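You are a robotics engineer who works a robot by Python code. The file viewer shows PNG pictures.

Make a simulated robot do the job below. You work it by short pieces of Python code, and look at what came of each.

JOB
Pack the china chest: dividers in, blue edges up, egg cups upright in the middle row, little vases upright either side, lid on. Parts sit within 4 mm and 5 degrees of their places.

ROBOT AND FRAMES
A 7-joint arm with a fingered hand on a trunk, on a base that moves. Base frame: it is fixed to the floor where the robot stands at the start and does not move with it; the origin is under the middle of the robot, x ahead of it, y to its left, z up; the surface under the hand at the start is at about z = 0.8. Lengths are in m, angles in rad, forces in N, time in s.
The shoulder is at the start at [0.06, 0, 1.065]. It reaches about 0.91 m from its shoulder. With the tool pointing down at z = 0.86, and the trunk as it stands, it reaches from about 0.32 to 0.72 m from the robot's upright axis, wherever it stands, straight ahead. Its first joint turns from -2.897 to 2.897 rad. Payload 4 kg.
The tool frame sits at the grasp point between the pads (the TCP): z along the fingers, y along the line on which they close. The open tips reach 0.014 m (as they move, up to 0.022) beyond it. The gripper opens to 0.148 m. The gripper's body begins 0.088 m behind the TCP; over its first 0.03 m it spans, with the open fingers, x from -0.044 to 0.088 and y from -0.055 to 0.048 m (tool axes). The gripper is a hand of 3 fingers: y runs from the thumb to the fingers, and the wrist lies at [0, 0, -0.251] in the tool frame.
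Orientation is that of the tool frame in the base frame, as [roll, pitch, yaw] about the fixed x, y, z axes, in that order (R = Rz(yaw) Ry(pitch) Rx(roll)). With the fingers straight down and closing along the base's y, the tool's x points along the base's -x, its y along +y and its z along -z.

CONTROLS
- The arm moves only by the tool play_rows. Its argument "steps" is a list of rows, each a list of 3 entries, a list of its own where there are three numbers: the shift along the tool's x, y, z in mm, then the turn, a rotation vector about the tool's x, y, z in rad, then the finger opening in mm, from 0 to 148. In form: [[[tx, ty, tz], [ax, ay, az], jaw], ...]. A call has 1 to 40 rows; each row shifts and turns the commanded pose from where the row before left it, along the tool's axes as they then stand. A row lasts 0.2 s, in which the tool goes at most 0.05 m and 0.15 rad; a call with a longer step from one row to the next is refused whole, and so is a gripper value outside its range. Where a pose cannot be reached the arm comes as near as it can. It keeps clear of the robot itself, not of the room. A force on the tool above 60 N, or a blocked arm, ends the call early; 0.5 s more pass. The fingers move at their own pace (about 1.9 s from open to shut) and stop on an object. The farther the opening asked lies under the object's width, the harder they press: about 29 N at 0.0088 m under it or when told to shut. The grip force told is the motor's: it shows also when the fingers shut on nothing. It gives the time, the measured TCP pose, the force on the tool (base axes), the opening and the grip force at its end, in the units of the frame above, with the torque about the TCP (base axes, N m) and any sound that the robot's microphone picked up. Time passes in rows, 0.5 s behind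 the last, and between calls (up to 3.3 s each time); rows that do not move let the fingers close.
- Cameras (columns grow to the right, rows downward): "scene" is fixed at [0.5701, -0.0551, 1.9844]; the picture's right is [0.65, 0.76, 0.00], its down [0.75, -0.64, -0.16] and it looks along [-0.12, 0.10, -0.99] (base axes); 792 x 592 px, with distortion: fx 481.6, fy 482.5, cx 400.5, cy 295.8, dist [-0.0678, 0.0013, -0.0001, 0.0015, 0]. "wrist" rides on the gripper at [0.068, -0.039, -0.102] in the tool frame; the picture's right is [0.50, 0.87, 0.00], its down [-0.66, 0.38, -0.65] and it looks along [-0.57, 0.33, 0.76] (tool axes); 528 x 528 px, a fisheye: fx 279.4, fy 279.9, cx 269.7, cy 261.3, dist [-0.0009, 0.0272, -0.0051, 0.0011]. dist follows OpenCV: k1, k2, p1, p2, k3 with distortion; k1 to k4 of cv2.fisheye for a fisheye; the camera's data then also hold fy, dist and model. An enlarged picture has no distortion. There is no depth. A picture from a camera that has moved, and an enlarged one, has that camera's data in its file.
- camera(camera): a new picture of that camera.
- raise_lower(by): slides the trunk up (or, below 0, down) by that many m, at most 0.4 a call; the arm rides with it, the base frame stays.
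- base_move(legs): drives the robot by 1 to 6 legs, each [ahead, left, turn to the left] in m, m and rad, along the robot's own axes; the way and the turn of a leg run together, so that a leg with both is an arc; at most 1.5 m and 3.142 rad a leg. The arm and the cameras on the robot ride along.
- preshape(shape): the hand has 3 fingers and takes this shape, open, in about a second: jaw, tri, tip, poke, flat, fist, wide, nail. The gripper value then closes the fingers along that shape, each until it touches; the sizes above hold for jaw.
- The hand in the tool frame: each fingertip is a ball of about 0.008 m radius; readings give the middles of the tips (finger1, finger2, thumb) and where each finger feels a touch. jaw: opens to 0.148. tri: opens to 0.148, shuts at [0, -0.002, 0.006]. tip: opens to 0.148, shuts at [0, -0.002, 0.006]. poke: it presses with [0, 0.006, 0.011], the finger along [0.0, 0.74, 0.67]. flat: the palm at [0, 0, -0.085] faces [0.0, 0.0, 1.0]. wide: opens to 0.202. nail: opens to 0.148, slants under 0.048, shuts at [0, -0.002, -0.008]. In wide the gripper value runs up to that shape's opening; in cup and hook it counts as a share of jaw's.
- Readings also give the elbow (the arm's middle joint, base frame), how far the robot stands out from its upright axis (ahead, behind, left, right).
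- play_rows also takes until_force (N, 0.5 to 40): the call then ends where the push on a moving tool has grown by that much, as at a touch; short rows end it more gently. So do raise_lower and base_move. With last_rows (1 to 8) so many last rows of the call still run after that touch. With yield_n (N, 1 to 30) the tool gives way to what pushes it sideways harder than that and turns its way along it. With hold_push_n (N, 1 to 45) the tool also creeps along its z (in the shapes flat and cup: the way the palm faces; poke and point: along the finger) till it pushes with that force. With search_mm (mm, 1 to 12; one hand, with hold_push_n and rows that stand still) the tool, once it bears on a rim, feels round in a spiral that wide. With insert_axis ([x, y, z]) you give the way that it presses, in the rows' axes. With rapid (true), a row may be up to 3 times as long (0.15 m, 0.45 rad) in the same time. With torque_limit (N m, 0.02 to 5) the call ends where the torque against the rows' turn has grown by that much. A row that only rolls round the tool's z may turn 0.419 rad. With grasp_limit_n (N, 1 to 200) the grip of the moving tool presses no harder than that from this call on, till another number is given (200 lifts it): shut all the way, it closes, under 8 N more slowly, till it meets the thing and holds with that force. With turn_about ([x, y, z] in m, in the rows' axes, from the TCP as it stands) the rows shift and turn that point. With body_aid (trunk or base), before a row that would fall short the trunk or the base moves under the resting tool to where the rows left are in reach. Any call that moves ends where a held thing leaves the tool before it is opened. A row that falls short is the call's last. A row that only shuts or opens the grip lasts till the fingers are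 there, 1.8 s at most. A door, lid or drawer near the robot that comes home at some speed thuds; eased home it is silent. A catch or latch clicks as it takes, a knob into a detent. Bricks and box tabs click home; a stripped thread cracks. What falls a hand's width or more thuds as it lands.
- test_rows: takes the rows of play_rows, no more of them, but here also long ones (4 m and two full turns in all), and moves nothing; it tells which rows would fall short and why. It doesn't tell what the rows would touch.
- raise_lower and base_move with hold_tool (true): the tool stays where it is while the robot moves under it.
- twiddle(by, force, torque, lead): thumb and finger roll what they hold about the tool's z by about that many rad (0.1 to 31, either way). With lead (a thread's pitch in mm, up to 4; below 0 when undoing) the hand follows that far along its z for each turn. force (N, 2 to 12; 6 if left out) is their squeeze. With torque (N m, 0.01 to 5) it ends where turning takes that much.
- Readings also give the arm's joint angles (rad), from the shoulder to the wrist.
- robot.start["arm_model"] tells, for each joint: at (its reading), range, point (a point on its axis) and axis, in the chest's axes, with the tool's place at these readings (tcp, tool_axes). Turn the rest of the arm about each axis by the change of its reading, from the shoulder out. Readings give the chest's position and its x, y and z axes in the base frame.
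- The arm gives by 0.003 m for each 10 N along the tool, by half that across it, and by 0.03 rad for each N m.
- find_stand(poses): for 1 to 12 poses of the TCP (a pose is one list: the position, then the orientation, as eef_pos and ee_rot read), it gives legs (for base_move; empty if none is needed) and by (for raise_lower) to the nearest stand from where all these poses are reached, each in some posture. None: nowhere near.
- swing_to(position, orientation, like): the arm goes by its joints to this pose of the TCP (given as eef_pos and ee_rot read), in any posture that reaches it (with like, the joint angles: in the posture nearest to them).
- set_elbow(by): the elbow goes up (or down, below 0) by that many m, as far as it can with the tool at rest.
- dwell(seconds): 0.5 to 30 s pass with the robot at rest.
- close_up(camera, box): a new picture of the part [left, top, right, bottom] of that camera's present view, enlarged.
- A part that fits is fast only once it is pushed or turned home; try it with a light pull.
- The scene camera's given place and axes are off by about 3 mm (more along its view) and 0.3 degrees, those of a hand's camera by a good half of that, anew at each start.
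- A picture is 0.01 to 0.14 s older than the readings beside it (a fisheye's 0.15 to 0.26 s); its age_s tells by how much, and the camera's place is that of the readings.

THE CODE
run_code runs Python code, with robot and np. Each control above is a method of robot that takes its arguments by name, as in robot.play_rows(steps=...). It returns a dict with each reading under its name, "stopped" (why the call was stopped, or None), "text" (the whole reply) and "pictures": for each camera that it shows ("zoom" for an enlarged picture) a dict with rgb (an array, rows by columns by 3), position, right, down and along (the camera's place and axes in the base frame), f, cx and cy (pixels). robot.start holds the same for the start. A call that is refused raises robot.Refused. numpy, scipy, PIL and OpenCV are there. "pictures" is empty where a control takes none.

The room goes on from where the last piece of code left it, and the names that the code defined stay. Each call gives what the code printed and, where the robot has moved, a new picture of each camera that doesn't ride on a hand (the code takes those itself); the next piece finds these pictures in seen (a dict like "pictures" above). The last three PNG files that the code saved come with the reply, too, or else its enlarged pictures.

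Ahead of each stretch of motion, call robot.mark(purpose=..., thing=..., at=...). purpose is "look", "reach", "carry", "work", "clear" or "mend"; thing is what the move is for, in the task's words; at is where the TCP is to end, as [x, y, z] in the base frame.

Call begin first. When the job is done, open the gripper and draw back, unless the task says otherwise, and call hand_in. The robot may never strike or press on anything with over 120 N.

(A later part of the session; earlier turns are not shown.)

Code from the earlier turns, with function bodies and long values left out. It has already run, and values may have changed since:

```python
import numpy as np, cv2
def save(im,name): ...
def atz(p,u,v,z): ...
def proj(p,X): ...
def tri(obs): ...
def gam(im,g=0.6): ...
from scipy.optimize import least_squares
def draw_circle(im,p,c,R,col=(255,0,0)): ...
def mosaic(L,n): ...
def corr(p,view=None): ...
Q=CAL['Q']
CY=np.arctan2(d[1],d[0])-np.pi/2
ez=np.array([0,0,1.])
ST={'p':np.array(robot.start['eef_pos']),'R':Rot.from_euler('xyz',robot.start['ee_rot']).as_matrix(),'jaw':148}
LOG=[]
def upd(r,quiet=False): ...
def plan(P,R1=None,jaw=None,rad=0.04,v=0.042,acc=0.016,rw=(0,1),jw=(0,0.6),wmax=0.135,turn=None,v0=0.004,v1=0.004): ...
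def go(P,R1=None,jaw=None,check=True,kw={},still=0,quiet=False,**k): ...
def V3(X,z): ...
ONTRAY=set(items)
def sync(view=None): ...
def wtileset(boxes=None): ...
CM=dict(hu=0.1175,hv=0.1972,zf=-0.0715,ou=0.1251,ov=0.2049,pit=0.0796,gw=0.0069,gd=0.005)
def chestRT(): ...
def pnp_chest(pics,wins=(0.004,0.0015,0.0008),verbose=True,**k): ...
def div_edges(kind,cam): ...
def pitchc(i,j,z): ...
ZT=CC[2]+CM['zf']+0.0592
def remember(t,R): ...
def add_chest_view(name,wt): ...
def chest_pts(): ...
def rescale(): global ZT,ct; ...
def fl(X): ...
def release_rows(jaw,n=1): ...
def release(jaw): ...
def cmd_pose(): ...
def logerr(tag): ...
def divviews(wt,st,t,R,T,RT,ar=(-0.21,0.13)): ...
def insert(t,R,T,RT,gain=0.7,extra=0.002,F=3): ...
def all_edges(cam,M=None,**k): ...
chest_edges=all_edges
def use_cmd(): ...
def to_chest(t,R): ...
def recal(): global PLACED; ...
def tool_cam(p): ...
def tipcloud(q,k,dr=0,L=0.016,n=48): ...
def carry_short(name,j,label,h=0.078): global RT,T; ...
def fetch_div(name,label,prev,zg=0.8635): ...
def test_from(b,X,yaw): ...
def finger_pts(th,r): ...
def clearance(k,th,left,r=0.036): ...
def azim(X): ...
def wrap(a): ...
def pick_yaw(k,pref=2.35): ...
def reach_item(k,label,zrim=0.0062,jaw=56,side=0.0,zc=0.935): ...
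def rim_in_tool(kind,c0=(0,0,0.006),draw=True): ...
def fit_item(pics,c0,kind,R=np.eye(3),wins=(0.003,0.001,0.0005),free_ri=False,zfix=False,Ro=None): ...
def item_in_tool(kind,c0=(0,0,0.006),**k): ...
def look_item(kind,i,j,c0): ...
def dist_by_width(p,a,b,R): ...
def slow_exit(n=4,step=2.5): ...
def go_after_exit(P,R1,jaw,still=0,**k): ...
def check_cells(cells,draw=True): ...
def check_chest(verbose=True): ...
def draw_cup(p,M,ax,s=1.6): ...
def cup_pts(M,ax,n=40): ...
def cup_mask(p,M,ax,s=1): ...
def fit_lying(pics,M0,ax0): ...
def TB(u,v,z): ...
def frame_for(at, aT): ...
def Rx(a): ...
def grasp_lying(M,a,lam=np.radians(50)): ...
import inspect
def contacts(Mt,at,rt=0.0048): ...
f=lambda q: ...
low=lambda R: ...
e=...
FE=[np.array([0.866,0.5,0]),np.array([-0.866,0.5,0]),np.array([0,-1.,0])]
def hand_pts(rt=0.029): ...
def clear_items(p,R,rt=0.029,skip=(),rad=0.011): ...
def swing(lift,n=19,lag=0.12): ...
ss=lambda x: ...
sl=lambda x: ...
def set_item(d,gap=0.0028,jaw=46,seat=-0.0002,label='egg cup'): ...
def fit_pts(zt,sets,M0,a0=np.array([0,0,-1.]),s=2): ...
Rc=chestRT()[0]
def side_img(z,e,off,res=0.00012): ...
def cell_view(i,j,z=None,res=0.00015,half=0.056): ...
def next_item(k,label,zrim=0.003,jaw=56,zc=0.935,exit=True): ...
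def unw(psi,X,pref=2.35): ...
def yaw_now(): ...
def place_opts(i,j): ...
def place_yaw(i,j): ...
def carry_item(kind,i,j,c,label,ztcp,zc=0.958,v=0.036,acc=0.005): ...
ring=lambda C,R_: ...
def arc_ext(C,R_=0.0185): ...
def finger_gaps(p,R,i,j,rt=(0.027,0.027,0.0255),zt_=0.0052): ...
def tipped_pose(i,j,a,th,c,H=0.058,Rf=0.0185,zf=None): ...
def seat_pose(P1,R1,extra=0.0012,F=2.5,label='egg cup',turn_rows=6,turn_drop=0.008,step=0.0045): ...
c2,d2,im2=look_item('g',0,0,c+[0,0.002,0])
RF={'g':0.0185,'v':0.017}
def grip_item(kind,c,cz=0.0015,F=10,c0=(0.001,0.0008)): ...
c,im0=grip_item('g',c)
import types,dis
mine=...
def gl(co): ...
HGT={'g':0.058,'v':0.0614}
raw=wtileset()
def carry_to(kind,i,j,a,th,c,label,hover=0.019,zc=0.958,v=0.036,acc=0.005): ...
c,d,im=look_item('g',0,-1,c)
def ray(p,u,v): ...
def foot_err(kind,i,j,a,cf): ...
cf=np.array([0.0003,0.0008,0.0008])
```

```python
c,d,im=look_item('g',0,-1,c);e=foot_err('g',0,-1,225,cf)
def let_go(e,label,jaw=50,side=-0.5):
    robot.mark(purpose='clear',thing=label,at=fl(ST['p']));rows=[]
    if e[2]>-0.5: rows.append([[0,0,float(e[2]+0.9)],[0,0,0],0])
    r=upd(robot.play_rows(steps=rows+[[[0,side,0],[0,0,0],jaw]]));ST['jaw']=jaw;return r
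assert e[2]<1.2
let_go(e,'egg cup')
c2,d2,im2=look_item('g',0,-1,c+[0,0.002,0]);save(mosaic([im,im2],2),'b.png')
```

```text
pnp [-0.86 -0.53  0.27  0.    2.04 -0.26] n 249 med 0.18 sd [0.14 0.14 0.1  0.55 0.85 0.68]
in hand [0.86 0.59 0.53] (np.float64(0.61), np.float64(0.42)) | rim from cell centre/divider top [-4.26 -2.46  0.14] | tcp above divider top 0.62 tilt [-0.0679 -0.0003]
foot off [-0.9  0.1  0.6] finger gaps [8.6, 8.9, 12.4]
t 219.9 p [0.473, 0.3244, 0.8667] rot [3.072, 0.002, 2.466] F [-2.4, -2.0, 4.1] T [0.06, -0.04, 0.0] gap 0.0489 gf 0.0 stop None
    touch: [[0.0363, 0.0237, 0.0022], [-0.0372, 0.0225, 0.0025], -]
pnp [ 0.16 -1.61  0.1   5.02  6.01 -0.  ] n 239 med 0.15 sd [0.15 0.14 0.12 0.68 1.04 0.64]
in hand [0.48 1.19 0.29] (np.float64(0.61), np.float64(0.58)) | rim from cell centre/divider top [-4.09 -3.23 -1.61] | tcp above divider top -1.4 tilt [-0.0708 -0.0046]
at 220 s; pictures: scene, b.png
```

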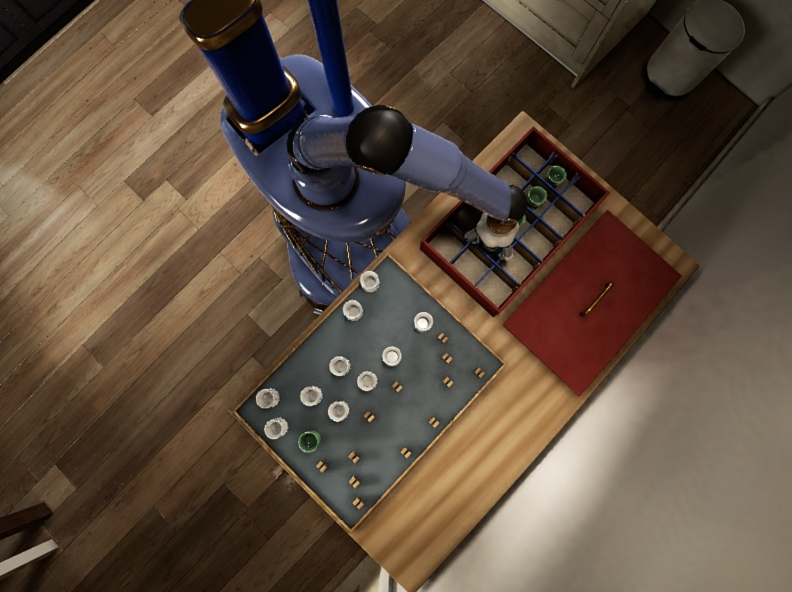

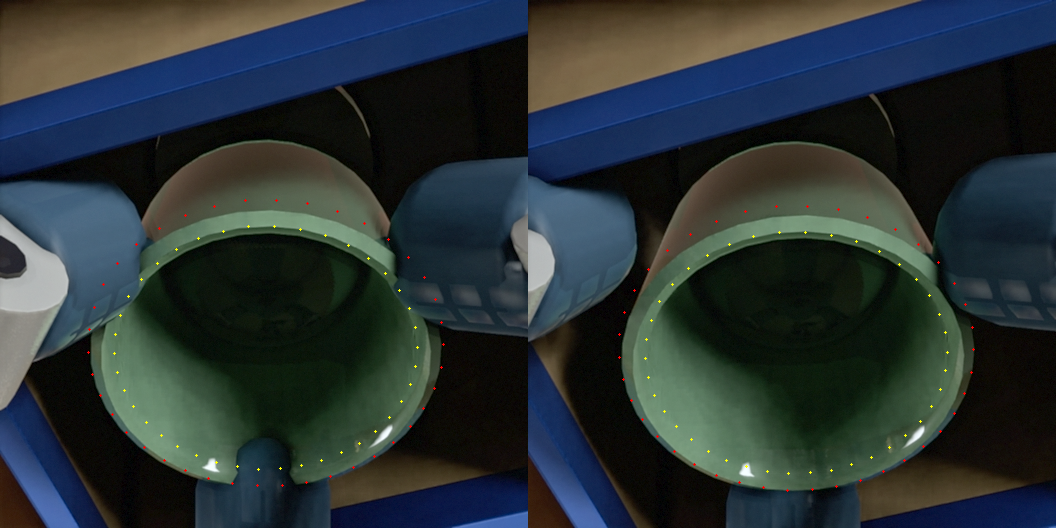

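```python
p=next_item('g5','egg cup',zrim=0.0025)
c,Ri,q,im=item_in_tool('g',(0,0,0.002));print(c*1e3,q);save(im,'b.png')
check_cells([(0,2,'g'),(0,1,'g'),(0,0,'g'),(0,-1,'g')])
```

```text
g5 thumb 175 clearance 16.6
t 225.6 p [0.5514, -0.3072, 0.8679] rot [-3.14, 0.007, 1.595] F [1.2, -0.1, -0.4] T [-0.01, 0.02, 0.04] gap 0.055 gf 0.1 stop None
[ 2.29477772 -0.3929342   2.70205534] (np.float64(0.88), np.float64(0.98))
(0, 2) g off mm [-0.15 -2.55] (np.float64(0.82), np.float64(1.0))
(0, 1) g off mm [0.54 1.7 ] (np.float64(1.0), np.float64(1.0))
(0, 0) g off mm [0.6  1.09] (np.float64(1.0), np.float64(0.96))
(0, -1) g off mm [-0.77 -2.54] (np.float64(1.0), np.float64(0.98))
at 226 s; pictures: scene, b.png, cells.png
```

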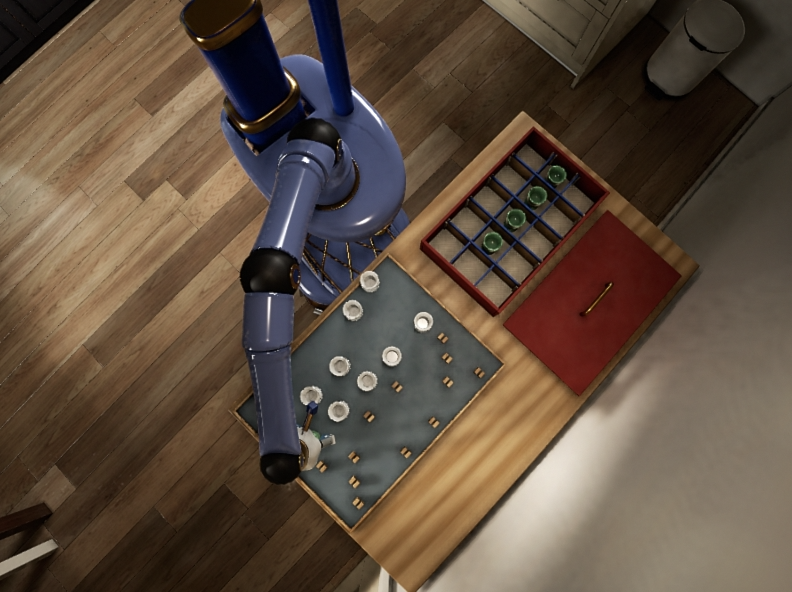

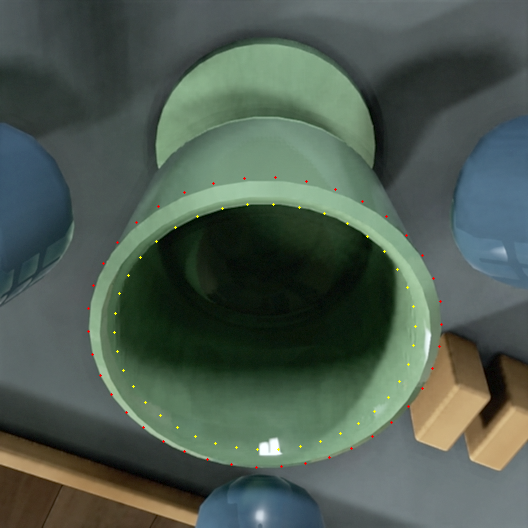

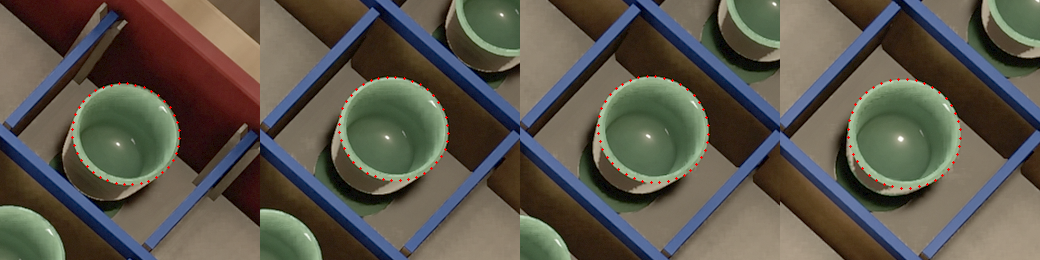

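```python
print(CM)
def finger_gaps(p,R,i,j,rt=(0.027,0.027,0.0255),zt_=0.0052):
    out=[];Rc=chestRT()[0];o=pitchc(i,j,ZT);B_=[]
    for ax,sg in ((0,1),(0,-1),(1,1),(1,-1)):
        wall=((i,j)[ax]*sg==(1,2)[ax]);lo=np.array([-1,-1,-1.]);hi=np.array([1,1,0.0131 if wall else 0]);a_,b_=sorted((sg*0.038,sg*(0.046 if wall else 0.042)));lo[ax]=a_;hi[ax]=b_;B_.append((lo,hi))
        if wall:
            for s2 in (-1,1):
                if (i,j)[1-ax]*s2==(1,2)[1-ax]: continue
                lo=np.array([0,0,-1.]);hi=np.array([0,0,0.0]);lo[ax],hi[ax]=sorted((sg*0.038,sg*(0.038-CM['gd'])));lo[1-ax],hi[1-ax]=sorted((s2*0.04,s2*(0.04-CM['gw'])));B_.append((lo,hi))
    for e,r_,(dr,dz) in zip(FE,rt,((0.0165,-0.0155),(0.0165,-0.0155),(0.0103,-0.0195))):
        A=e*r_+[0,0,zt_];B=A+e*dr+[0,0,dz];C=e*(0.058+(r_-0.03)*0.5)+[0,0,-0.042]
        P=np.vstack([np.linspace(A,B,30),np.linspace(B,C,30)]);P=(P@R.T+p-o)@Rc
        out.append(round(float(min(np.linalg.norm(np.maximum(0,np.maximum(lo-P,P-hi)),axis=1).min() for lo,hi in B_)*1e3),1))
    return out
for cz in (0.002,0.0,-0.0015):
  for a,th in ((90,0),(90,-1),(225,3),(225,4),(225,5)):
    P1,R1=tipped_pose(0,-2,a,np.radians(th),np.array([0,0,cz]));print(cz,a,th,finger_gaps(P1,R1,0,-2),finger_gaps(P1,R1,0,-2,(0.030,0.030,0.029)))
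```

```text
{'hu': np.float64(0.11822422682752759), 'hv': np.float64(0.1984886032811643), 'zf': np.float64(-0.07282487844364927), 'ou': np.float64(0.12618218552368288), 'ov': np.float64(0.20661156134341888), 'pit': np.float64(0.08016063880933871), 'gw': np.float64(0.00674734154586207), 'gd': np.float64(0.00502303449513494)}
0.002 90 0 [14.8, 0.0, 0.0] [13.5, 0.0, 0.0]
0.002 90 -1 [13.5, 0.0, 0.0] [12.2, 0.0, 0.0]
0.002 225 3 [0.0, 21.9, 0.0] [0.0, 21.2, 0.0]
0.002 225 4 [0.0, 21.3, 0.0] [0.0, 20.6, 0.0]
0.002 225 5 [0.0, 20.8, 0.0] [0.0, 20.0, 0.0]
0.0 90 0 [13.9, 0.0, 0.0] [12.6, 0.0, 0.0]
0.0 90 -1 [12.6, 0.0, 0.0] [11.2, 0.0, 0.0]
0.0 225 3 [0.0, 21.4, 0.0] [0.0, 20.7, 0.0]
0.0 225 4 [0.0, 20.8, 0.0] [0.0, 20.1, 0.0]
0.0 225 5 [0.0, 20.2, 0.0] [0.0, 19.5, 0.0]
-0.0015 90 0 [13.2, 0.0, 0.0] [11.9, 0.0, 0.0]
-0.0015 90 -1 [11.9, 0.0, 0.0] [10.5, 0.0, 0.0]
-0.0015 225 3 [0.0, 21.0, 0.0] [0.0, 20.3, 0.0]
-0.0015 225 4 [0.0, 20.4, 0.0] [0.0, 19.7, 0.0]
-0.0015 225 5 [0.0, 19.8, 0.0] [0.0, 19.1, 0.0]
at 226 s; pictures: none, as the robot has not moved
```

```python
def finger_gaps(p,R,i,j,rt=(0.027,0.027,0.0255),zt_=0.0052):
    out=[];Rc=chestRT()[0];o=pitchc(i,j,ZT);B_=[]
    for ax,sg in ((0,1),(0,-1),(1,1),(1,-1)):
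        wall=((i,j)[ax]*sg==(1,2)[ax]);lo=np.array([-1,-1,-1.]);hi=np.array([1.,1.,0.0131 if wall else 0.]);a_,b_=sorted((sg*0.038,sg*(0.046 if wall else 0.042)));lo[ax]=a_;hi[ax]=b_;B_.append((lo,hi))
        if wall:
            for s2 in (-1,1):
                if (i,j)[1-ax]*s2==(1,2)[1-ax]: continue
                lo=np.array([0,0,-1.]);hi=np.array([0,0,0.0]);lo[ax],hi[ax]=sorted((sg*0.038,sg*(0.038-CM['gd'])));lo[1-ax],hi[1-ax]=sorted((s2*0.04,s2*(0.04-CM['gw'])));B_.append((lo,hi))
    for e,r_,(dr,dz) in zip(FE,rt,((0.0165,-0.0155),(0.0165,-0.0155),(0.0103,-0.0195))):
        A=e*r_+[0,0,zt_];B=A+e*dr+[0,0,dz];C=e*(0.058+(r_-0.03)*0.5)+[0,0,-0.042]
        P=np.vstack([np.linspace(A,B,30),np.linspace(B,C,30)]);P=(P@R.T+p-o)@Rc
        out.append(round(float(min(np.linalg.norm(np.maximum(0,np.maximum(lo-P,P-hi)),axis=1).min() for lo,hi in B_)*1e3),1))
    return out
for cz in (0.002,0.0,-0.0015):
  for a,th in ((90,0),(225,3),(225,4),(225,5)):
    P1,R1=tipped_pose(0,-2,a,np.radians(th),np.array([0,0,cz]));print(cz,a,th,finger_gaps(P1,R1,0,-2),finger_gaps(P1,R1,0,-2,(0.030,0.030,0.029)))
```

```text
0.002 90 0 [7.4, 7.4, 8.7] [5.5, 5.5, 5.6]
0.002 225 3 [7.7, 7.7, 8.9] [5.7, 5.7, 6.7]
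0.002 225 4 [8.7, 8.7, 7.8] [6.6, 6.6, 5.7]
0.002 225 5 [9.6, 9.6, 6.8] [7.6, 7.6, 4.6]
0.0 90 0 [6.0, 6.0, 7.8] [4.1, 4.1, 4.7]
0.0 225 3 [6.3, 6.3, 7.9] [4.2, 4.2, 5.9]
0.0 225 4 [7.2, 7.2, 6.9] [5.2, 5.2, 4.8]
0.0 225 5 [8.2, 8.2, 5.8] [6.2, 6.2, 3.8]
-0.0015 90 0 [5.0, 5.0, 7.1] [3.1, 3.1, 4.0]
-0.0015 225 3 [5.2, 5.2, 7.2] [3.2, 3.2, 5.2]
-0.0015 225 4 [6.2, 6.2, 6.2] [4.1, 4.1, 4.2]
-0.0015 225 5 [7.1, 7.1, 5.1] [5.1, 5.1, 3.1]
at 226 s; pictures: none, as the robot has not moved
```

```python
c,im0=grip_item('g',c,cz=0.0019);assert c[2]<0.0033
ONTRAY.discard('g5')
carry_to('g',0,-2,225,3.5,c,'egg cup')
c,d,im=look_item('g',0,-2,c);save(mosaic([im0,im],2),'b.png');save(gam(ST['pic']['rgb']),'a.png')
```

```text
t 227.2 p [0.5507, -0.3083, 0.8671] rot [-3.14, 0.007, 1.595] F [-0.4, 0.6, 0.6] T [-0.01, 0.0, -0.05] gap 0.0408 gf 9.8 stop None
    touch: [[0.0185, 0.0113, 0.0044], [-0.0189, 0.011, 0.0039], [-0.0019, -0.0209, 0.0034]]
gripped [-0.26  1.02  1.5 ] (np.float64(0.68), np.float64(0.78))
thumb 225 turn 0.87
t 233.2 p [0.4806, 0.2449, 0.8872] rot [3.082, 0.003, 2.462] F [0.3, -0.4, -0.7] T [0.0, 0.02, 0.04] gap 0.0406 gf 10.4 stop None
    touch: [[0.0185, 0.0123, 0.0052], [-0.019, 0.0112, 0.0043], [-0.0023, -0.0214, 0.0036]]
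pnp [-0.32  0.32  0.96 -1.17 -1.04 -1.67] n 207 med 0.2 sd [0.23 0.21 0.17 1.02 1.34 0.84]
in hand [ 1.63  0.83 -1.01] (np.float64(0.68), np.float64(0.4)) | rim from cell centre/divider top [-4.59 -2.18 21.16] | tcp above divider top 20.11 tilt [-0.0597  0.0022]
at 233 s; pictures: scene, b.png, a.png
```

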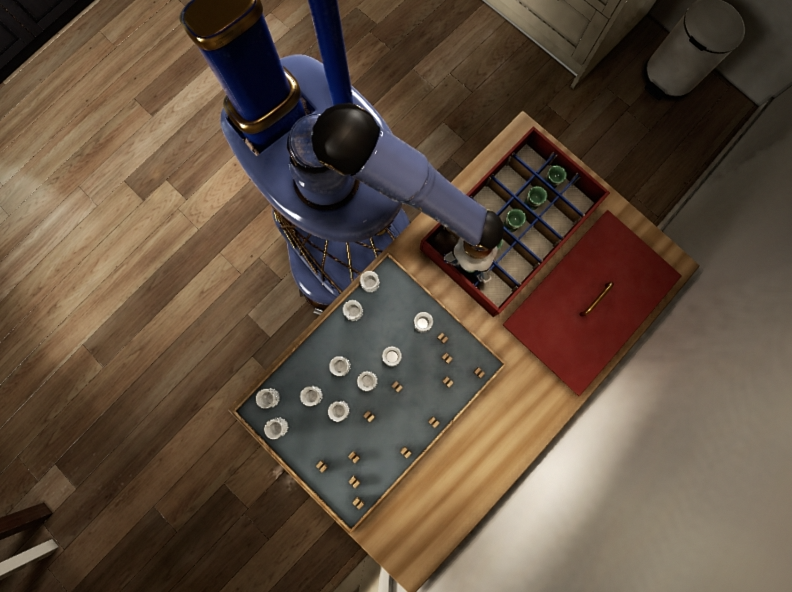

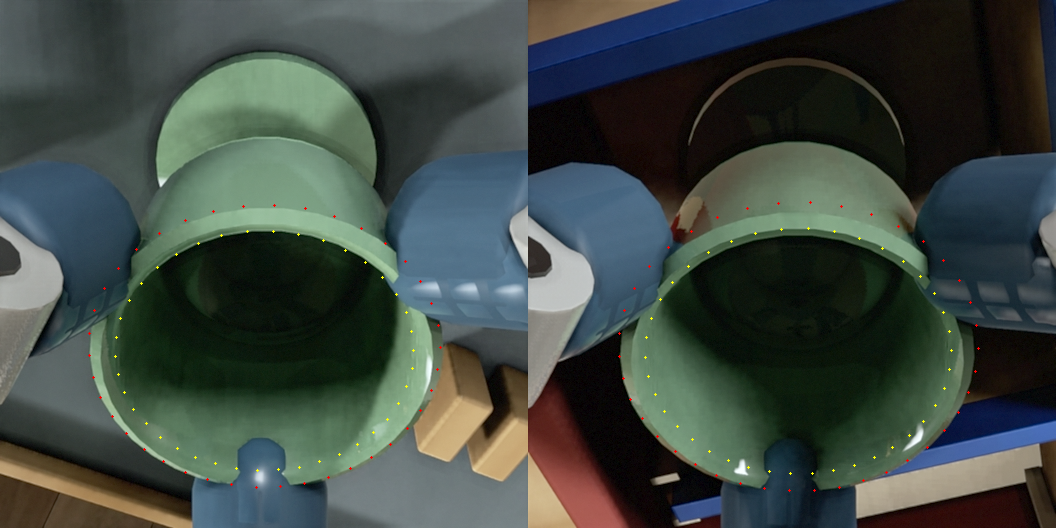

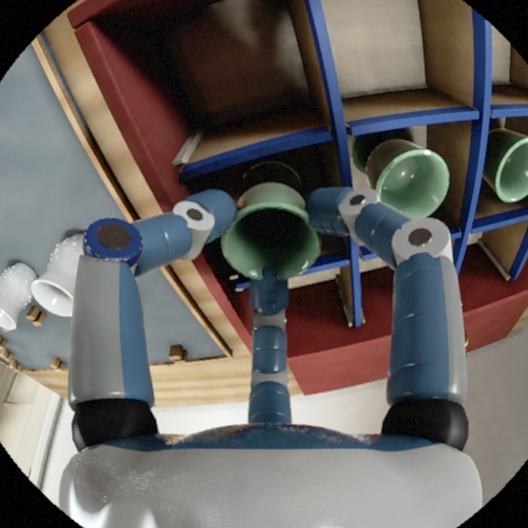

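```python
cf=np.array([-0.0003,0.0007,0.0007])
seat_pose(*tipped_pose(0,-2,225,np.radians(3.5),cf),extra=0.0018)
c,d,im=look_item('g',0,-2,c);e=foot_err('g',0,-2,225,cf);save(im,'b.png')
```

```text
t 235.2 p [0.4819, 0.2467, 0.8682] rot [3.084, 0.004, 2.46] F [0.2, 0.3, 0.2] T [0.01, -0.01, -0.02] gap 0.0404 gf 9.7 stop stopped in row 7: the force on the tool changed by as much as was asked; the commanded pose now lies on the row's line, as far along as the tool got
    touch: [[0.0175, 0.0123, 0.0044], [-0.0188, 0.0106, 0.0038], [-0.0015, -0.0194, 0.0036]]
pnp [-1.38 -1.4  -0.05 -1.58 -0.26  0.44] n 189 med 0.21 sd [0.2  0.18 0.16 0.95 1.23 0.84]
in hand [ 1.47  1.49 -0.32] (np.float64(0.4), np.float64(0.56)) | rim from cell centre/divider top [-3.21 -0.37  1.72] | tcp above divider top 1.32 tilt [-0.0571  0.003 ]
foot off [-0.   0.1  1.5] finger gaps [8.0, 8.7, 8.8]
at 235 s; pictures: scene, b.png
```

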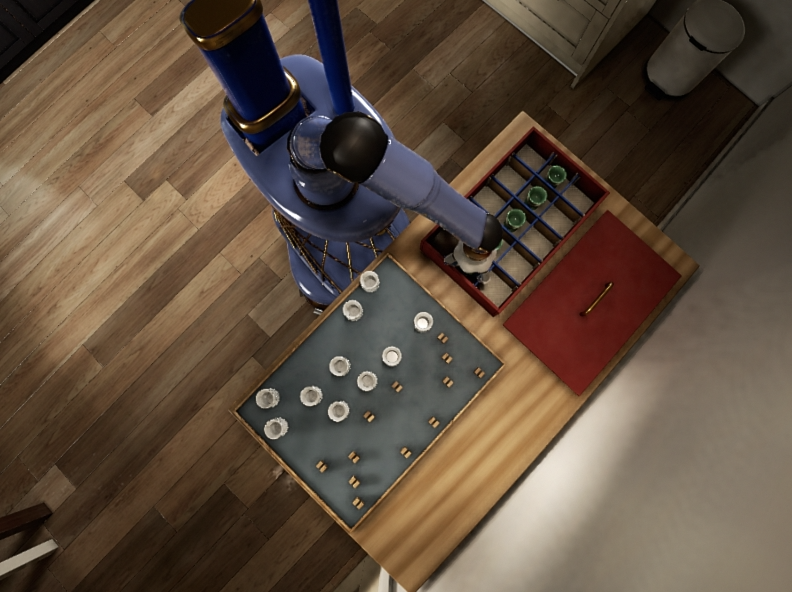

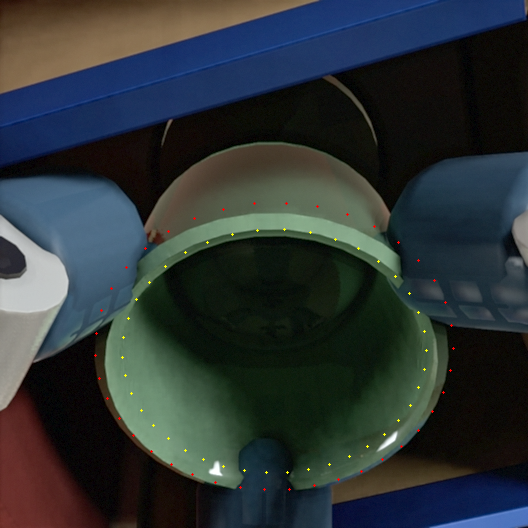

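```python
robot.mark(purpose='clear',thing='egg cup',at=fl(ST['p']))
r=upd(robot.play_rows(steps=[[[0,0,0.4],[0,0,0],50]]));ST['jaw']=50
c2,d2,im2=look_item('g',0,-2,c+[0,0.001,0]);save(im2,'b.png')
for k_ in sorted(ONTRAY): print(k_,Q[k_].round(4),[(a,round(clearance(k_,np.radians(a)+CY,ONTRAY)*1e3)) for a in range(120,240,15)])
```

```text
t 236.7 p [0.4812, 0.247, 0.8682] rot [3.084, 0.005, 2.458] F [0.1, 3.4, 3.7] T [-0.15, 0.02, -0.15] gap 0.0498 gf 0.1 stop None
    touch: [[0.0351, 0.0208, 0.0042], [-0.0343, 0.0216, 0.004], [-0.0054, -0.0461, -0.014]]
pnp [-0.19 -1.27 -0.43  2.55  0.97 -0.01] n 187 med 0.11 sd [0.17 0.15 0.12 0.89 1.12 0.68]
in hand [ 1.72 -0.12 -0.69] (np.float64(0.61), np.float64(0.44)) | rim from cell centre/divider top [-4.81 -1.01  2.25] | tcp above divider top 1.57 tilt [-0.0576 -0.    ]
v1 [0.3547 0.0365 0.8692] [(120, 24), (135, 14), (150, 5), (165, 2), (180, 6), (195, 15), (210, 25), (225, 36)]
v10 [ 0.4793 -0.3499  0.8692] [(120, 8), (135, -2), (150, -7), (165, -4), (180, 5), (195, 16), (210, 27), (225, 19)]
v2 [ 0.3829 -0.0391  0.8692] [(120, 6), (135, 15), (150, 25), (165, 36), (180, 24), (195, 14), (210, 5), (225, 2)]
v3 [0.5123 0.0703 0.8692] [(120, 41), (135, 33), (150, 30), (165, 33), (180, 40), (195, 50), (210, 50), (225, 50)]
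v4 [ 0.5258 -0.038   0.8692] [(120, 13), (135, 5), (150, 2), (165, 6), (180, 15), (195, 26), (210, 30), (225, 24)]
v5 [ 0.4647 -0.1461  0.8692] [(120, -1), (135, -6), (150, -2), (165, 7), (180, 18), (195, 24), (210, 19), (225, 8)]
v6 [ 0.5323 -0.1188  0.8692] [(120, 15), (135, 19), (150, 16), (165, 8), (180, -1), (195, -6), (210, -2), (225, 6)]
v7 [ 0.4748 -0.2407  0.8692] [(120, -1), (135, -6), (150, -2), (165, 7), (180, 18), (195, 19), (210, 16), (225, 8)]
v8 [ 0.5423 -0.2134  0.8692] [(120, 18), (135, 24), (150, 19), (165, 8), (180, -1), (195, -6), (210, -2), (225, 7)]
v9 [ 0.413  -0.3227  0.8692] [(120, 5), (135, 16), (150, 27), (165, 19), (180, 8), (195, -2), (210, -7), (225, -4)]
at 237 s; pictures: scene, b.png
```

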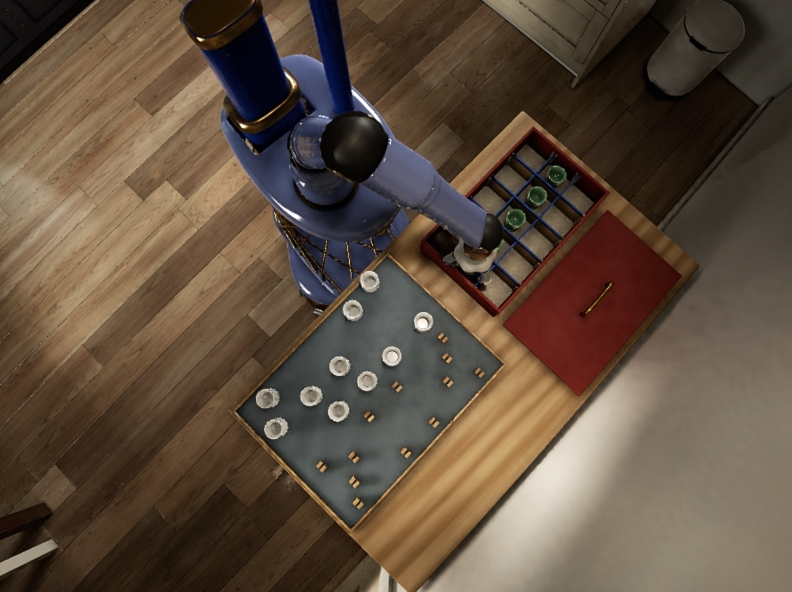

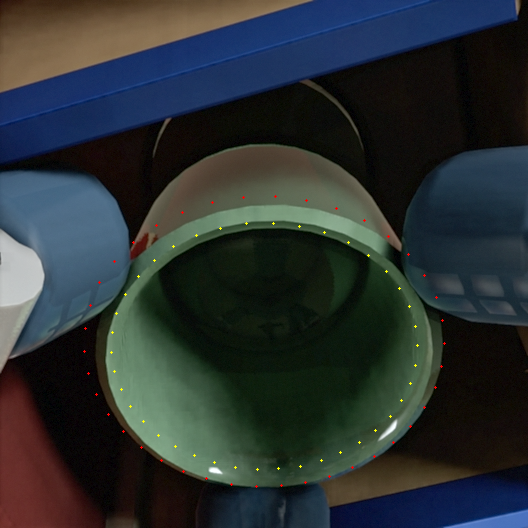

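```python
def pick_yaw2(k,want):
    best=None
    for a in range(0,360,5):
        th=np.radians(a)+CY;psi=unw(th-np.pi/2,Q[k]);c=clearance(k,th,ONTRAY)
        cost=abs(psi-want)+150*max(0,0.011-c)+3*max(0,abs(psi-azim(Q[k])-2.35)-2.0)
        if best is None or cost<best[0]: best=(cost,psi,c,a)
    return best[1:]
def next_item(k,label,zrim=0.003,jaw=56,zc=0.935,want=None,pre=None,v=0.044):
    use_cmd();y0=unw(yaw_now(),ST['p']);psi,c,a=pick_yaw2(k,y0 if want is None else want);print(k,'thumb',a,'clearance',round(c*1e3,1),'turn',round(psi-y0,2))
    g=V3(Q[k],Q[k][2]+zrim);robot.mark(purpose='reach',thing=label,at=fl(g))
    pre=slow_exit() if pre is None else pre
    ST['p']=ST['p']+ST['R']@np.sum([r_[0] for r_ in pre],0)/1000;ST['jaw']=pre[-1][2];up0=ST['p'].copy()
    L=np.linalg.norm((g-up0)[:2])+2*zc-g[2]-up0[2]
    rows,j1=plan([V3(up0,zc),V3(g,zc),g],psi,jaw,rad=[(0.04,0.07),(0.07,0.035)],v=v,acc=0.007,rw=(0.035/L,1-0.055/L),jw=(0.05/L,0.6),turn=psi-y0)
    rows=pre+rows+[[[0,0,0],[0,0,0],j1]]*2;assert len(rows)<=40,len(rows)
    t=robot.test_rows(steps=rows)['text'];assert t.startswith('every row'),t
    r=upd(robot.play_rows(steps=rows));ST['jaw']=j1;assert r['stopped'] is None
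    return sync()
pre=[[[1.4,-1.4,0],[0,0,0],53],[[0.4,-0.4,-1.5],[0,0,0],53],[[0,0,-2.2],[0,0,0],53],[[0,0,-2.8],[0,0,0],53],[[0,0,-3.4],[0,0,0],53]]
p=next_item('v3','little vase',zrim=0.0025,pre=pre,want=np.radians(195)+CY-np.pi/2)
c,Ri,q,im=item_in_tool('v',(0,0,0.002),free_ri=True);print(c*1e3,Ri,q);save(im,'b.png');save(gam(p['rgb']),'a.png')
check_cells([(0,j,'g') for j in (2,1,0,-1,-2)])
```

```text
v3 thumb 195 clearance 49.5 turn -0.52
t 240.7 p [0.5117, 0.0706, 0.8711] rot [-3.14, 0.001, 1.941] F [0.4, 0.6, 0.4] T [0.0, -0.01, 0.0] gap 0.0548 gf 0.1 stop None
[-3.57430974  3.36329121  8.47163369] 0.02089482217036555 (np.float64(0.86), np.float64(0.73))
(0, 2) g off mm [-0.16 -2.55] (np.float64(0.88), np.float64(1.0))
(0, 1) g off mm [0.52 1.68] (np.float64(1.0), np.float64(0.98))
(0, 0) g off mm [0.61 1.08] (np.float64(1.0), np.float64(1.0))
(0, -1) g off mm [-0.77 -2.53] (np.float64(1.0), np.float64(0.96))
(0, -2) g off mm [ 3.01 -1.  ] (np.float64(1.0), np.float64(0.98))
at 241 s; pictures: scene, b.png, a.png, cells.png
```

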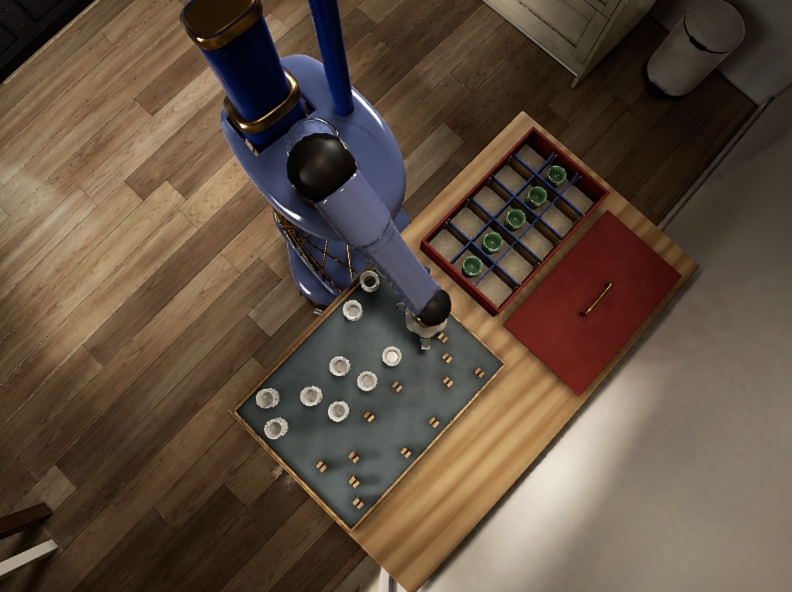

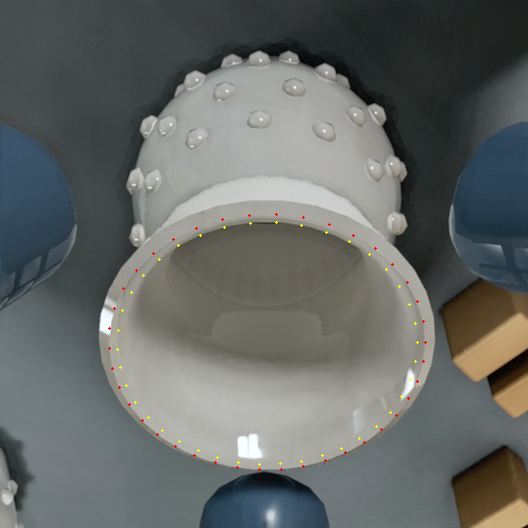

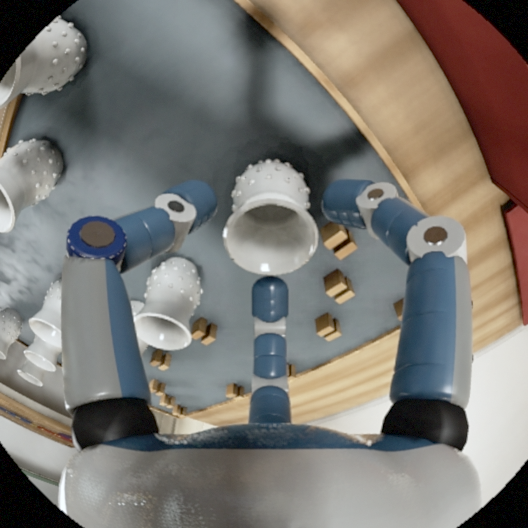

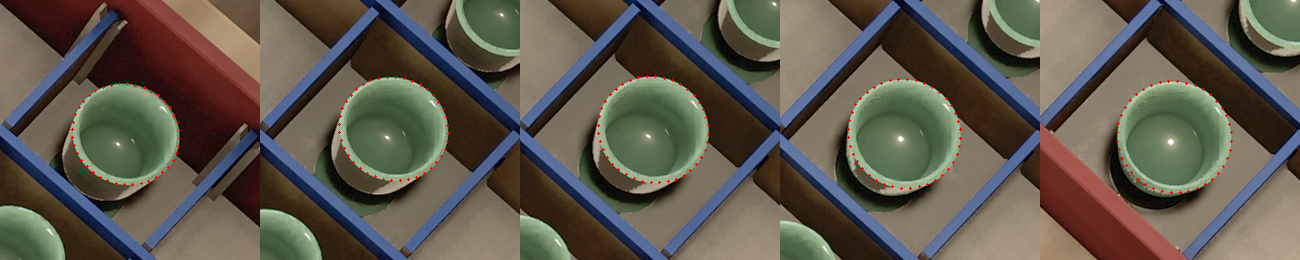

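```python
def wz(box=(200,150,340,290)): return tool_cam(robot.close_up(camera='wrist',box=list(box))['pictures']['zoom'])
zt=wz();VREF=zt
save(cv2.resize(gam(zt['rgb'],0.8),None,fx=2,fy=2,interpolation=cv2.INTER_CUBIC),'b.png')
from scipy.ndimage import map_coordinates,gaussian_filter1d
def radial_strip(z,c,a0,a1,r0=0.015,r1=0.028,res=0.00004,na=240):
    d=c-z['position'];b=np.arctan2(d[1],d[0]);an=b+np.radians(np.linspace(a0,a1,na));rr=np.arange(r0,r1,res)
    G=c+rr[:,None,None]*np.stack([np.cos(an),np.sin(an),0*an],1)[None]
    uv=proj(z,G.reshape(-1,3)).reshape(len(rr),na,2).astype(np.float32)
    return cv2.remap(z['rgb'],uv[...,0],uv[...,1],cv2.INTER_CUBIC),rr,an
im,rr,an=radial_strip(zt,np.array([0.0012,0.0003,0.0016]),-180,180,na=1080);im=gam(im,0.8).copy()
for k in range(16,28,2): y=int((k/1e3-0.015)/0.00004);cv2.line(im,(0,y),(1080,y),(255,255,0),1);cv2.putText(im,str(k),(2,y-2),0,0.4,(255,0,0))
save(im,'a.png')
```

```text
at 241 s; pictures: b.png, a.png
```

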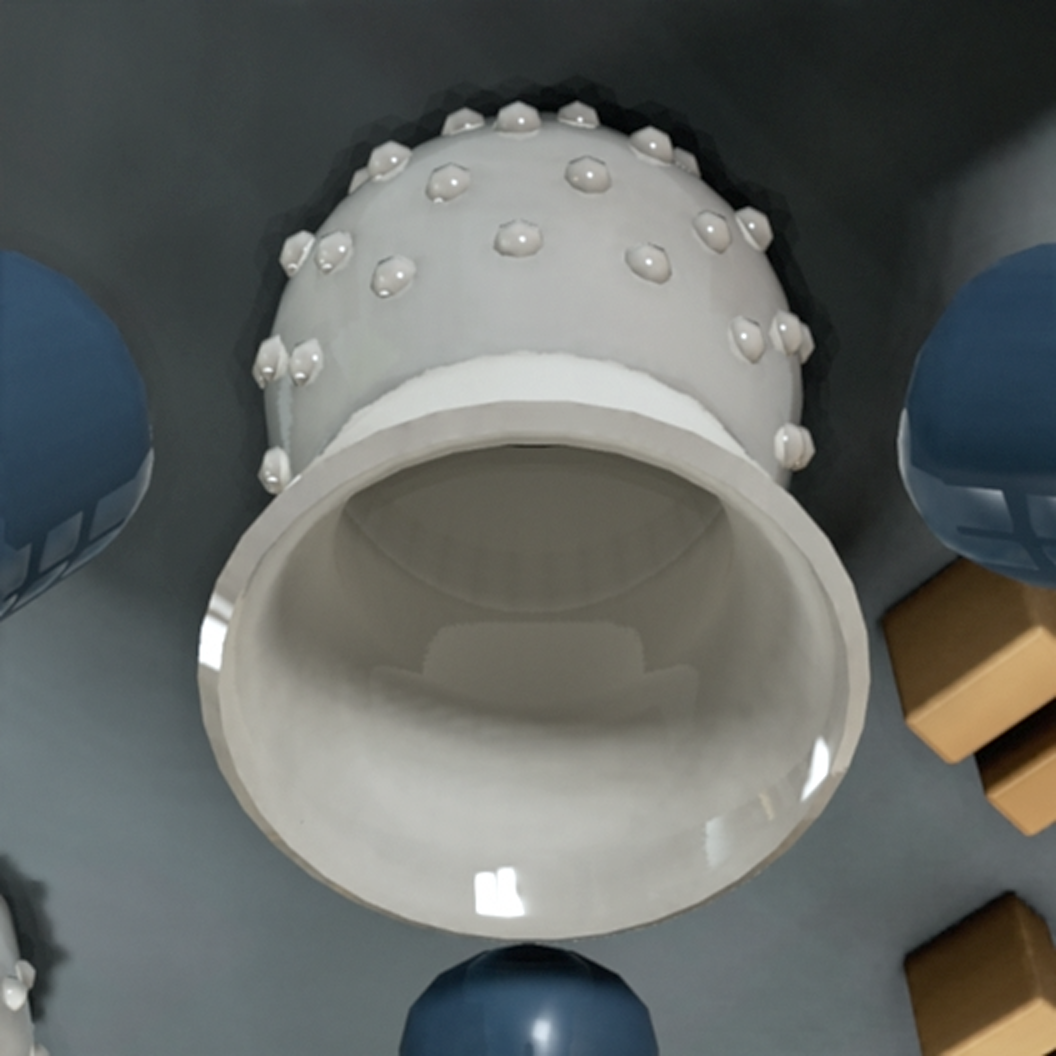

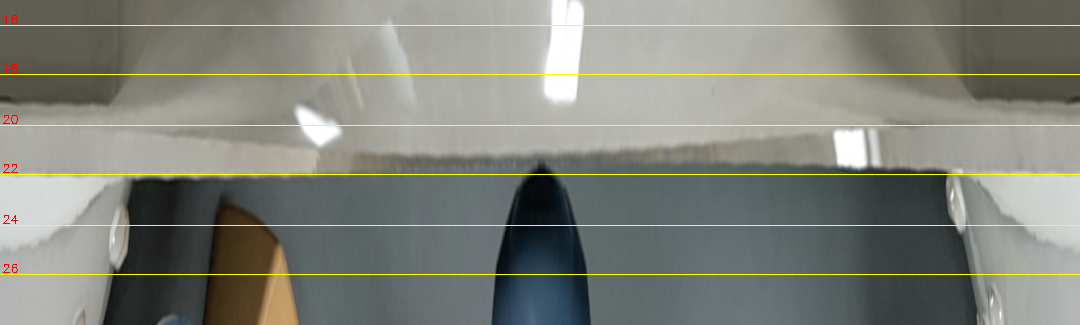

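```python
from scipy.optimize import minimize
def vase_fit(z,c0,zfix=False):
    I=np.log(z['rgb'].astype(np.float32)+12);b=np.arctan2(*(np.array([0.001,0.001,0])-z['position'])[[1,0]])
    A=np.r_[np.arange(12,104,2),-np.arange(12,104,2),np.arange(136,143,2),-np.arange(136,143,2),180+np.arange(-36,37,1.5)];Rr=np.where(abs(A)>143,0.0192,np.interp(abs(A),[0,40,80,140],[0.0215,0.0216,0.0219,0.022]));inner=abs(A)>143
    U=np.stack([np.cos(b+np.radians(A)),np.sin(b+np.radians(A)),0*A],1);c0=np.array(c0,float);x=np.zeros(3)
    def sc(x,J,w):
        c=c0+x*1e-3*[1,1,0 if zfix else 1];v=[]
        for s in (-w,w):
            uv=proj(z,c+U*(Rr+s)[:,None]).astype(np.float32);v.append(cv2.remap(J,uv[None,:,0],uv[None,:,1],cv2.INTER_LINEAR)[0])
        g=v[1]-v[0];m=np.where(inner,g.mean(1),np.maximum(-g.min(1),0.6*g.max(1)));return np.tanh(m/0.25)
    J=cv2.GaussianBlur(I,(0,0),2.0);best=[]
    rt=np.array(z['right']);dn=np.array(z['down']);al=c0-z['position'];al/=np.linalg.norm(al)
    for a_ in np.arange(-3,3.1,0.5):
        for b_ in np.arange(-9,9.1,0.5):
            for c_ in ((0,) if zfix else (-4,-2,0,2)):
                x=a_*rt+b_*dn/np.linalg.norm(dn[:2])**2 if zfix else a_*rt+b_*np.array([0,0,-1.])*1.2+c_*al
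                best.append((sc(x,J,0.0005).mean()-0.002*abs(c_),tuple(x)))
    best.sort(reverse=True);res=[]
    J2=cv2.GaussianBlur(I,(0,0),1.0)
    for s_,x in best[:6]:
        x=np.array(x);r=minimize(lambda x:-sc(x,J2,0.0003).mean(),x,method='Nelder-Mead',options=dict(initial_simplex=np.vstack([x,x+0.4*rt,x+0.4*dn,x+al]),xatol=0.02,fatol=1e-4));res.append((r.fun,tuple(r.x)))
    f_,x=min(res);c=c0+np.array(x)*1e-3*[1,1,0 if zfix else 1]
    return c,round(-f_,2)
_iit=globals().get('_iit',item_in_tool)
def item_in_tool(kind,c0=(0,0,0.002),**k):
    if kind=='g': return _iit(kind,c0,**k)
    z=wz();c,q=vase_fit(z,c0);im=gam(z['rgb'],0.7).copy();draw_circle(im,z,c,0.022);draw_circle(im,z,c+[0,0,0.036],0.0238,(255,255,0));ST['z']=z
    return c,0,q,im
c,Ri,q,im=item_in_tool('v',(0.001,0.001,0.002));print(c*1e3,q);save(im,'b.png')
for cz,rt in ((0.0016,0.0250),(-0.002,0.023),(-0.007,0.0215)):
  for cell,a,th in (((1,0),180,0),((1,0),315,0),((1,0),315,2),((1,2),45,0),((1,2),45,2),((1,2),45,3)):
    P1,R1=tipped_pose(*cell,a,np.radians(th),np.array([0,0,cz]),0.0614,0.017,ZT-0.0598);print(cz,cell,a,th,finger_gaps(P1,R1,*cell,(rt,rt,rt-0.0015)),finger_gaps(P1,R1,*cell,(rt+0.003,rt+0.003,rt+0.002)))
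```

```text
[1.08659632 0.57508871 2.19252349] 0.93
0.0016 (1, 0) 180 0 [10.7, 10.7, 11.9] [8.8, 8.8, 8.8]
0.0016 (1, 0) 315 0 [8.2, 8.2, 14.5] [6.2, 6.2, 12.4]
0.0016 (1, 0) 315 2 [10.2, 10.2, 12.5] [8.2, 8.2, 10.3]
0.0016 (1, 2) 45 0 [8.2, 8.2, 14.5] [6.2, 6.2, 12.4]
0.0016 (1, 2) 45 2 [10.2, 10.2, 12.5] [8.2, 8.2, 10.3]
0.0016 (1, 2) 45 3 [11.2, 11.2, 11.4] [9.1, 9.1, 9.3]
-0.002 (1, 0) 180 0 [9.5, 9.5, 12.0] [7.6, 7.6, 8.9]
-0.002 (1, 0) 315 0 [7.0, 7.0, 13.9] [5.0, 5.0, 12.0]
-0.002 (1, 0) 315 2 [8.9, 8.9, 11.9] [6.9, 6.9, 9.9]
-0.002 (1, 2) 45 0 [7.0, 7.0, 13.9] [5.0, 5.0, 12.0]
-0.002 (1, 2) 45 2 [8.9, 8.9, 11.9] [6.9, 6.9, 9.9]
-0.002 (1, 2) 45 3 [9.9, 9.9, 10.8] [7.9, 7.9, 8.8]
-0.007 (1, 0) 180 0 [7.1, 7.1, 11.0] [5.2, 5.2, 7.9]
-0.007 (1, 0) 315 0 [4.4, 4.4, 12.2] [2.4, 2.4, 10.5]
-0.007 (1, 0) 315 2 [6.4, 6.4, 10.2] [4.3, 4.3, 8.4]
-0.007 (1, 2) 45 0 [4.4, 4.4, 12.2] [2.4, 2.4, 10.5]
-0.007 (1, 2) 45 2 [6.4, 6.4, 10.2] [4.3, 4.3, 8.4]
-0.007 (1, 2) 45 3 [7.3, 7.3, 9.1] [5.3, 5.3, 7.3]
at 241 s; pictures: b.png
```

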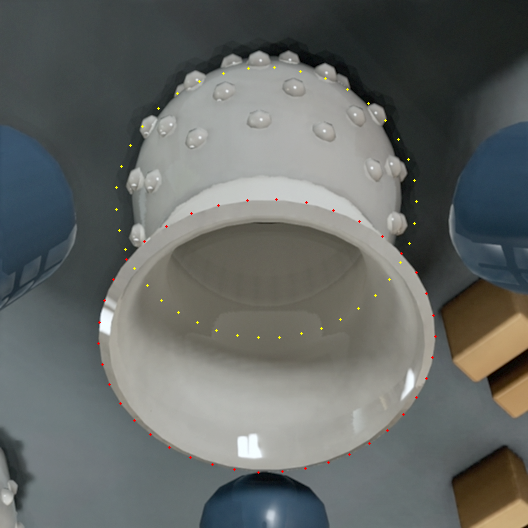

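```python
HGT['v']=0.061
def item_in_tool(kind,c0=(0,0,0.002),**k):
    if kind=='g': return _iit(kind,c0,**k)
    z=wz();c,q=vase_fit(z,c0);im=gam(z['rgb'],0.7).copy();draw_circle(im,z,c,0.022);draw_circle(im,z,c+[0,0,0.043],0.0222,(255,255,0));ST['z']=z
    return c,0,q,im
im00=item_in_tool('v',c)[3]
c,im0=grip_item('v',c,cz=0.0018,F=8);print(LOG[-1]['fingertips']);save(mosaic([im00,im0],2),'b.png')
```

```text
t 242.1 p [0.5117, 0.0707, 0.8709] rot [-3.14, 0.001, 1.941] F [-0.9, -0.7, -0.6] T [0.02, 0.0, -0.03] gap 0.0359 gf 8.0 stop None
    touch: [[0.0177, 0.0096, 0.0035], [-0.0185, 0.0108, 0.004], [0.0008, -0.0202, 0.0035]]
gripped [1.35 0.06 1.89] 0.93
[[0.0231, 0.0125, 0.0056], [-0.0231, 0.013, 0.0066], [-0.0005, -0.0263, 0.0063]]
at 242 s; pictures: scene, b.png
```

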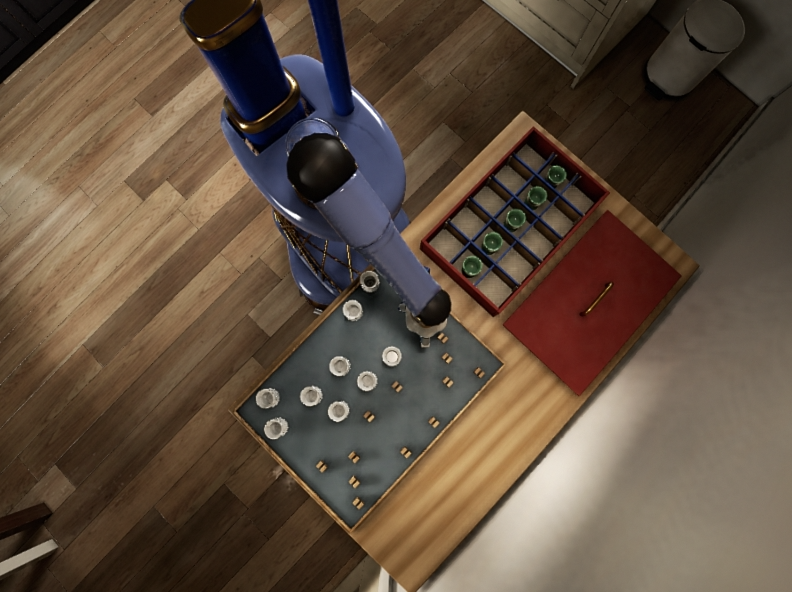

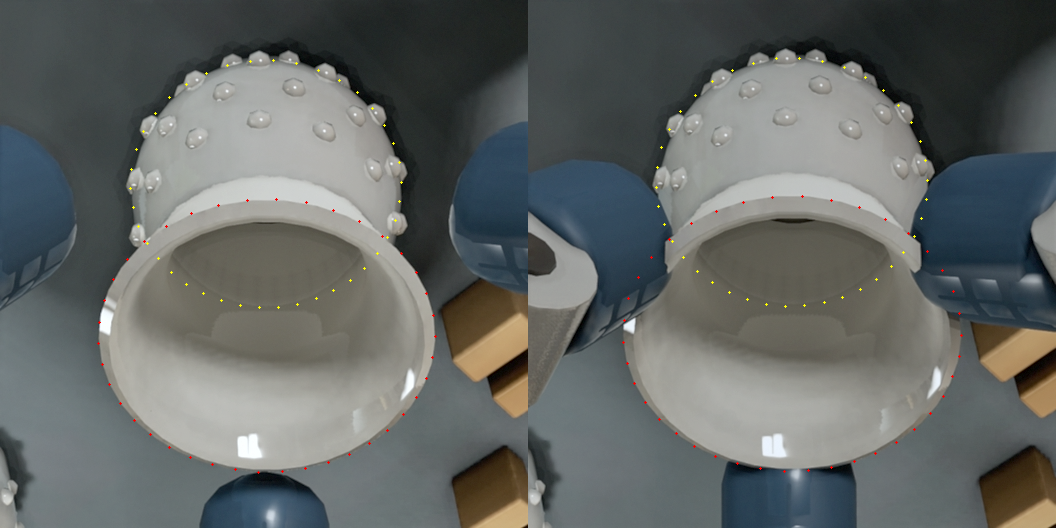

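```python
ONTRAY.discard('v3')
carry_to('v',1,1,180,0,c,'little vase',hover=0.017)
c,d,im=look_item('v',1,1,c);save(mosaic([im0,im],2),'b.png');save(gam(ST['pic']['rgb']),'a.png');print(LOG[-1]['fingertips'])
```

```text
thumb 180 turn -0.26
t 247.0 p [0.537, 0.4929, 0.8874] rot [-3.141, 0.0, 1.68] F [-0.5, 0.2, 0.0] T [0.02, 0.0, 0.01] gap 0.0377 gf 8.5 stop None
    touch: [[0.0195, 0.0096, 0.0036], [-0.0165, 0.0119, 0.0037], [0.0008, -0.019, 0.004]]
pnp [-0.68  0.06  0.57  0.35 -0.53 -0.36] n 225 med 0.13 sd [0.15 0.09 0.18 0.71 0.71 0.52]
in hand [2.   0.4  0.11] 0.99 | rim from cell centre/divider top [-0.74  0.32 20.2 ] | tcp above divider top 20.31 tilt [ 0.002  -0.0025]
[[0.0231, 0.0125, 0.0056], [-0.0216, 0.0129, 0.0049], [-0.0001, -0.0258, 0.0048]]
at 247 s; pictures: scene, b.png, a.png
```

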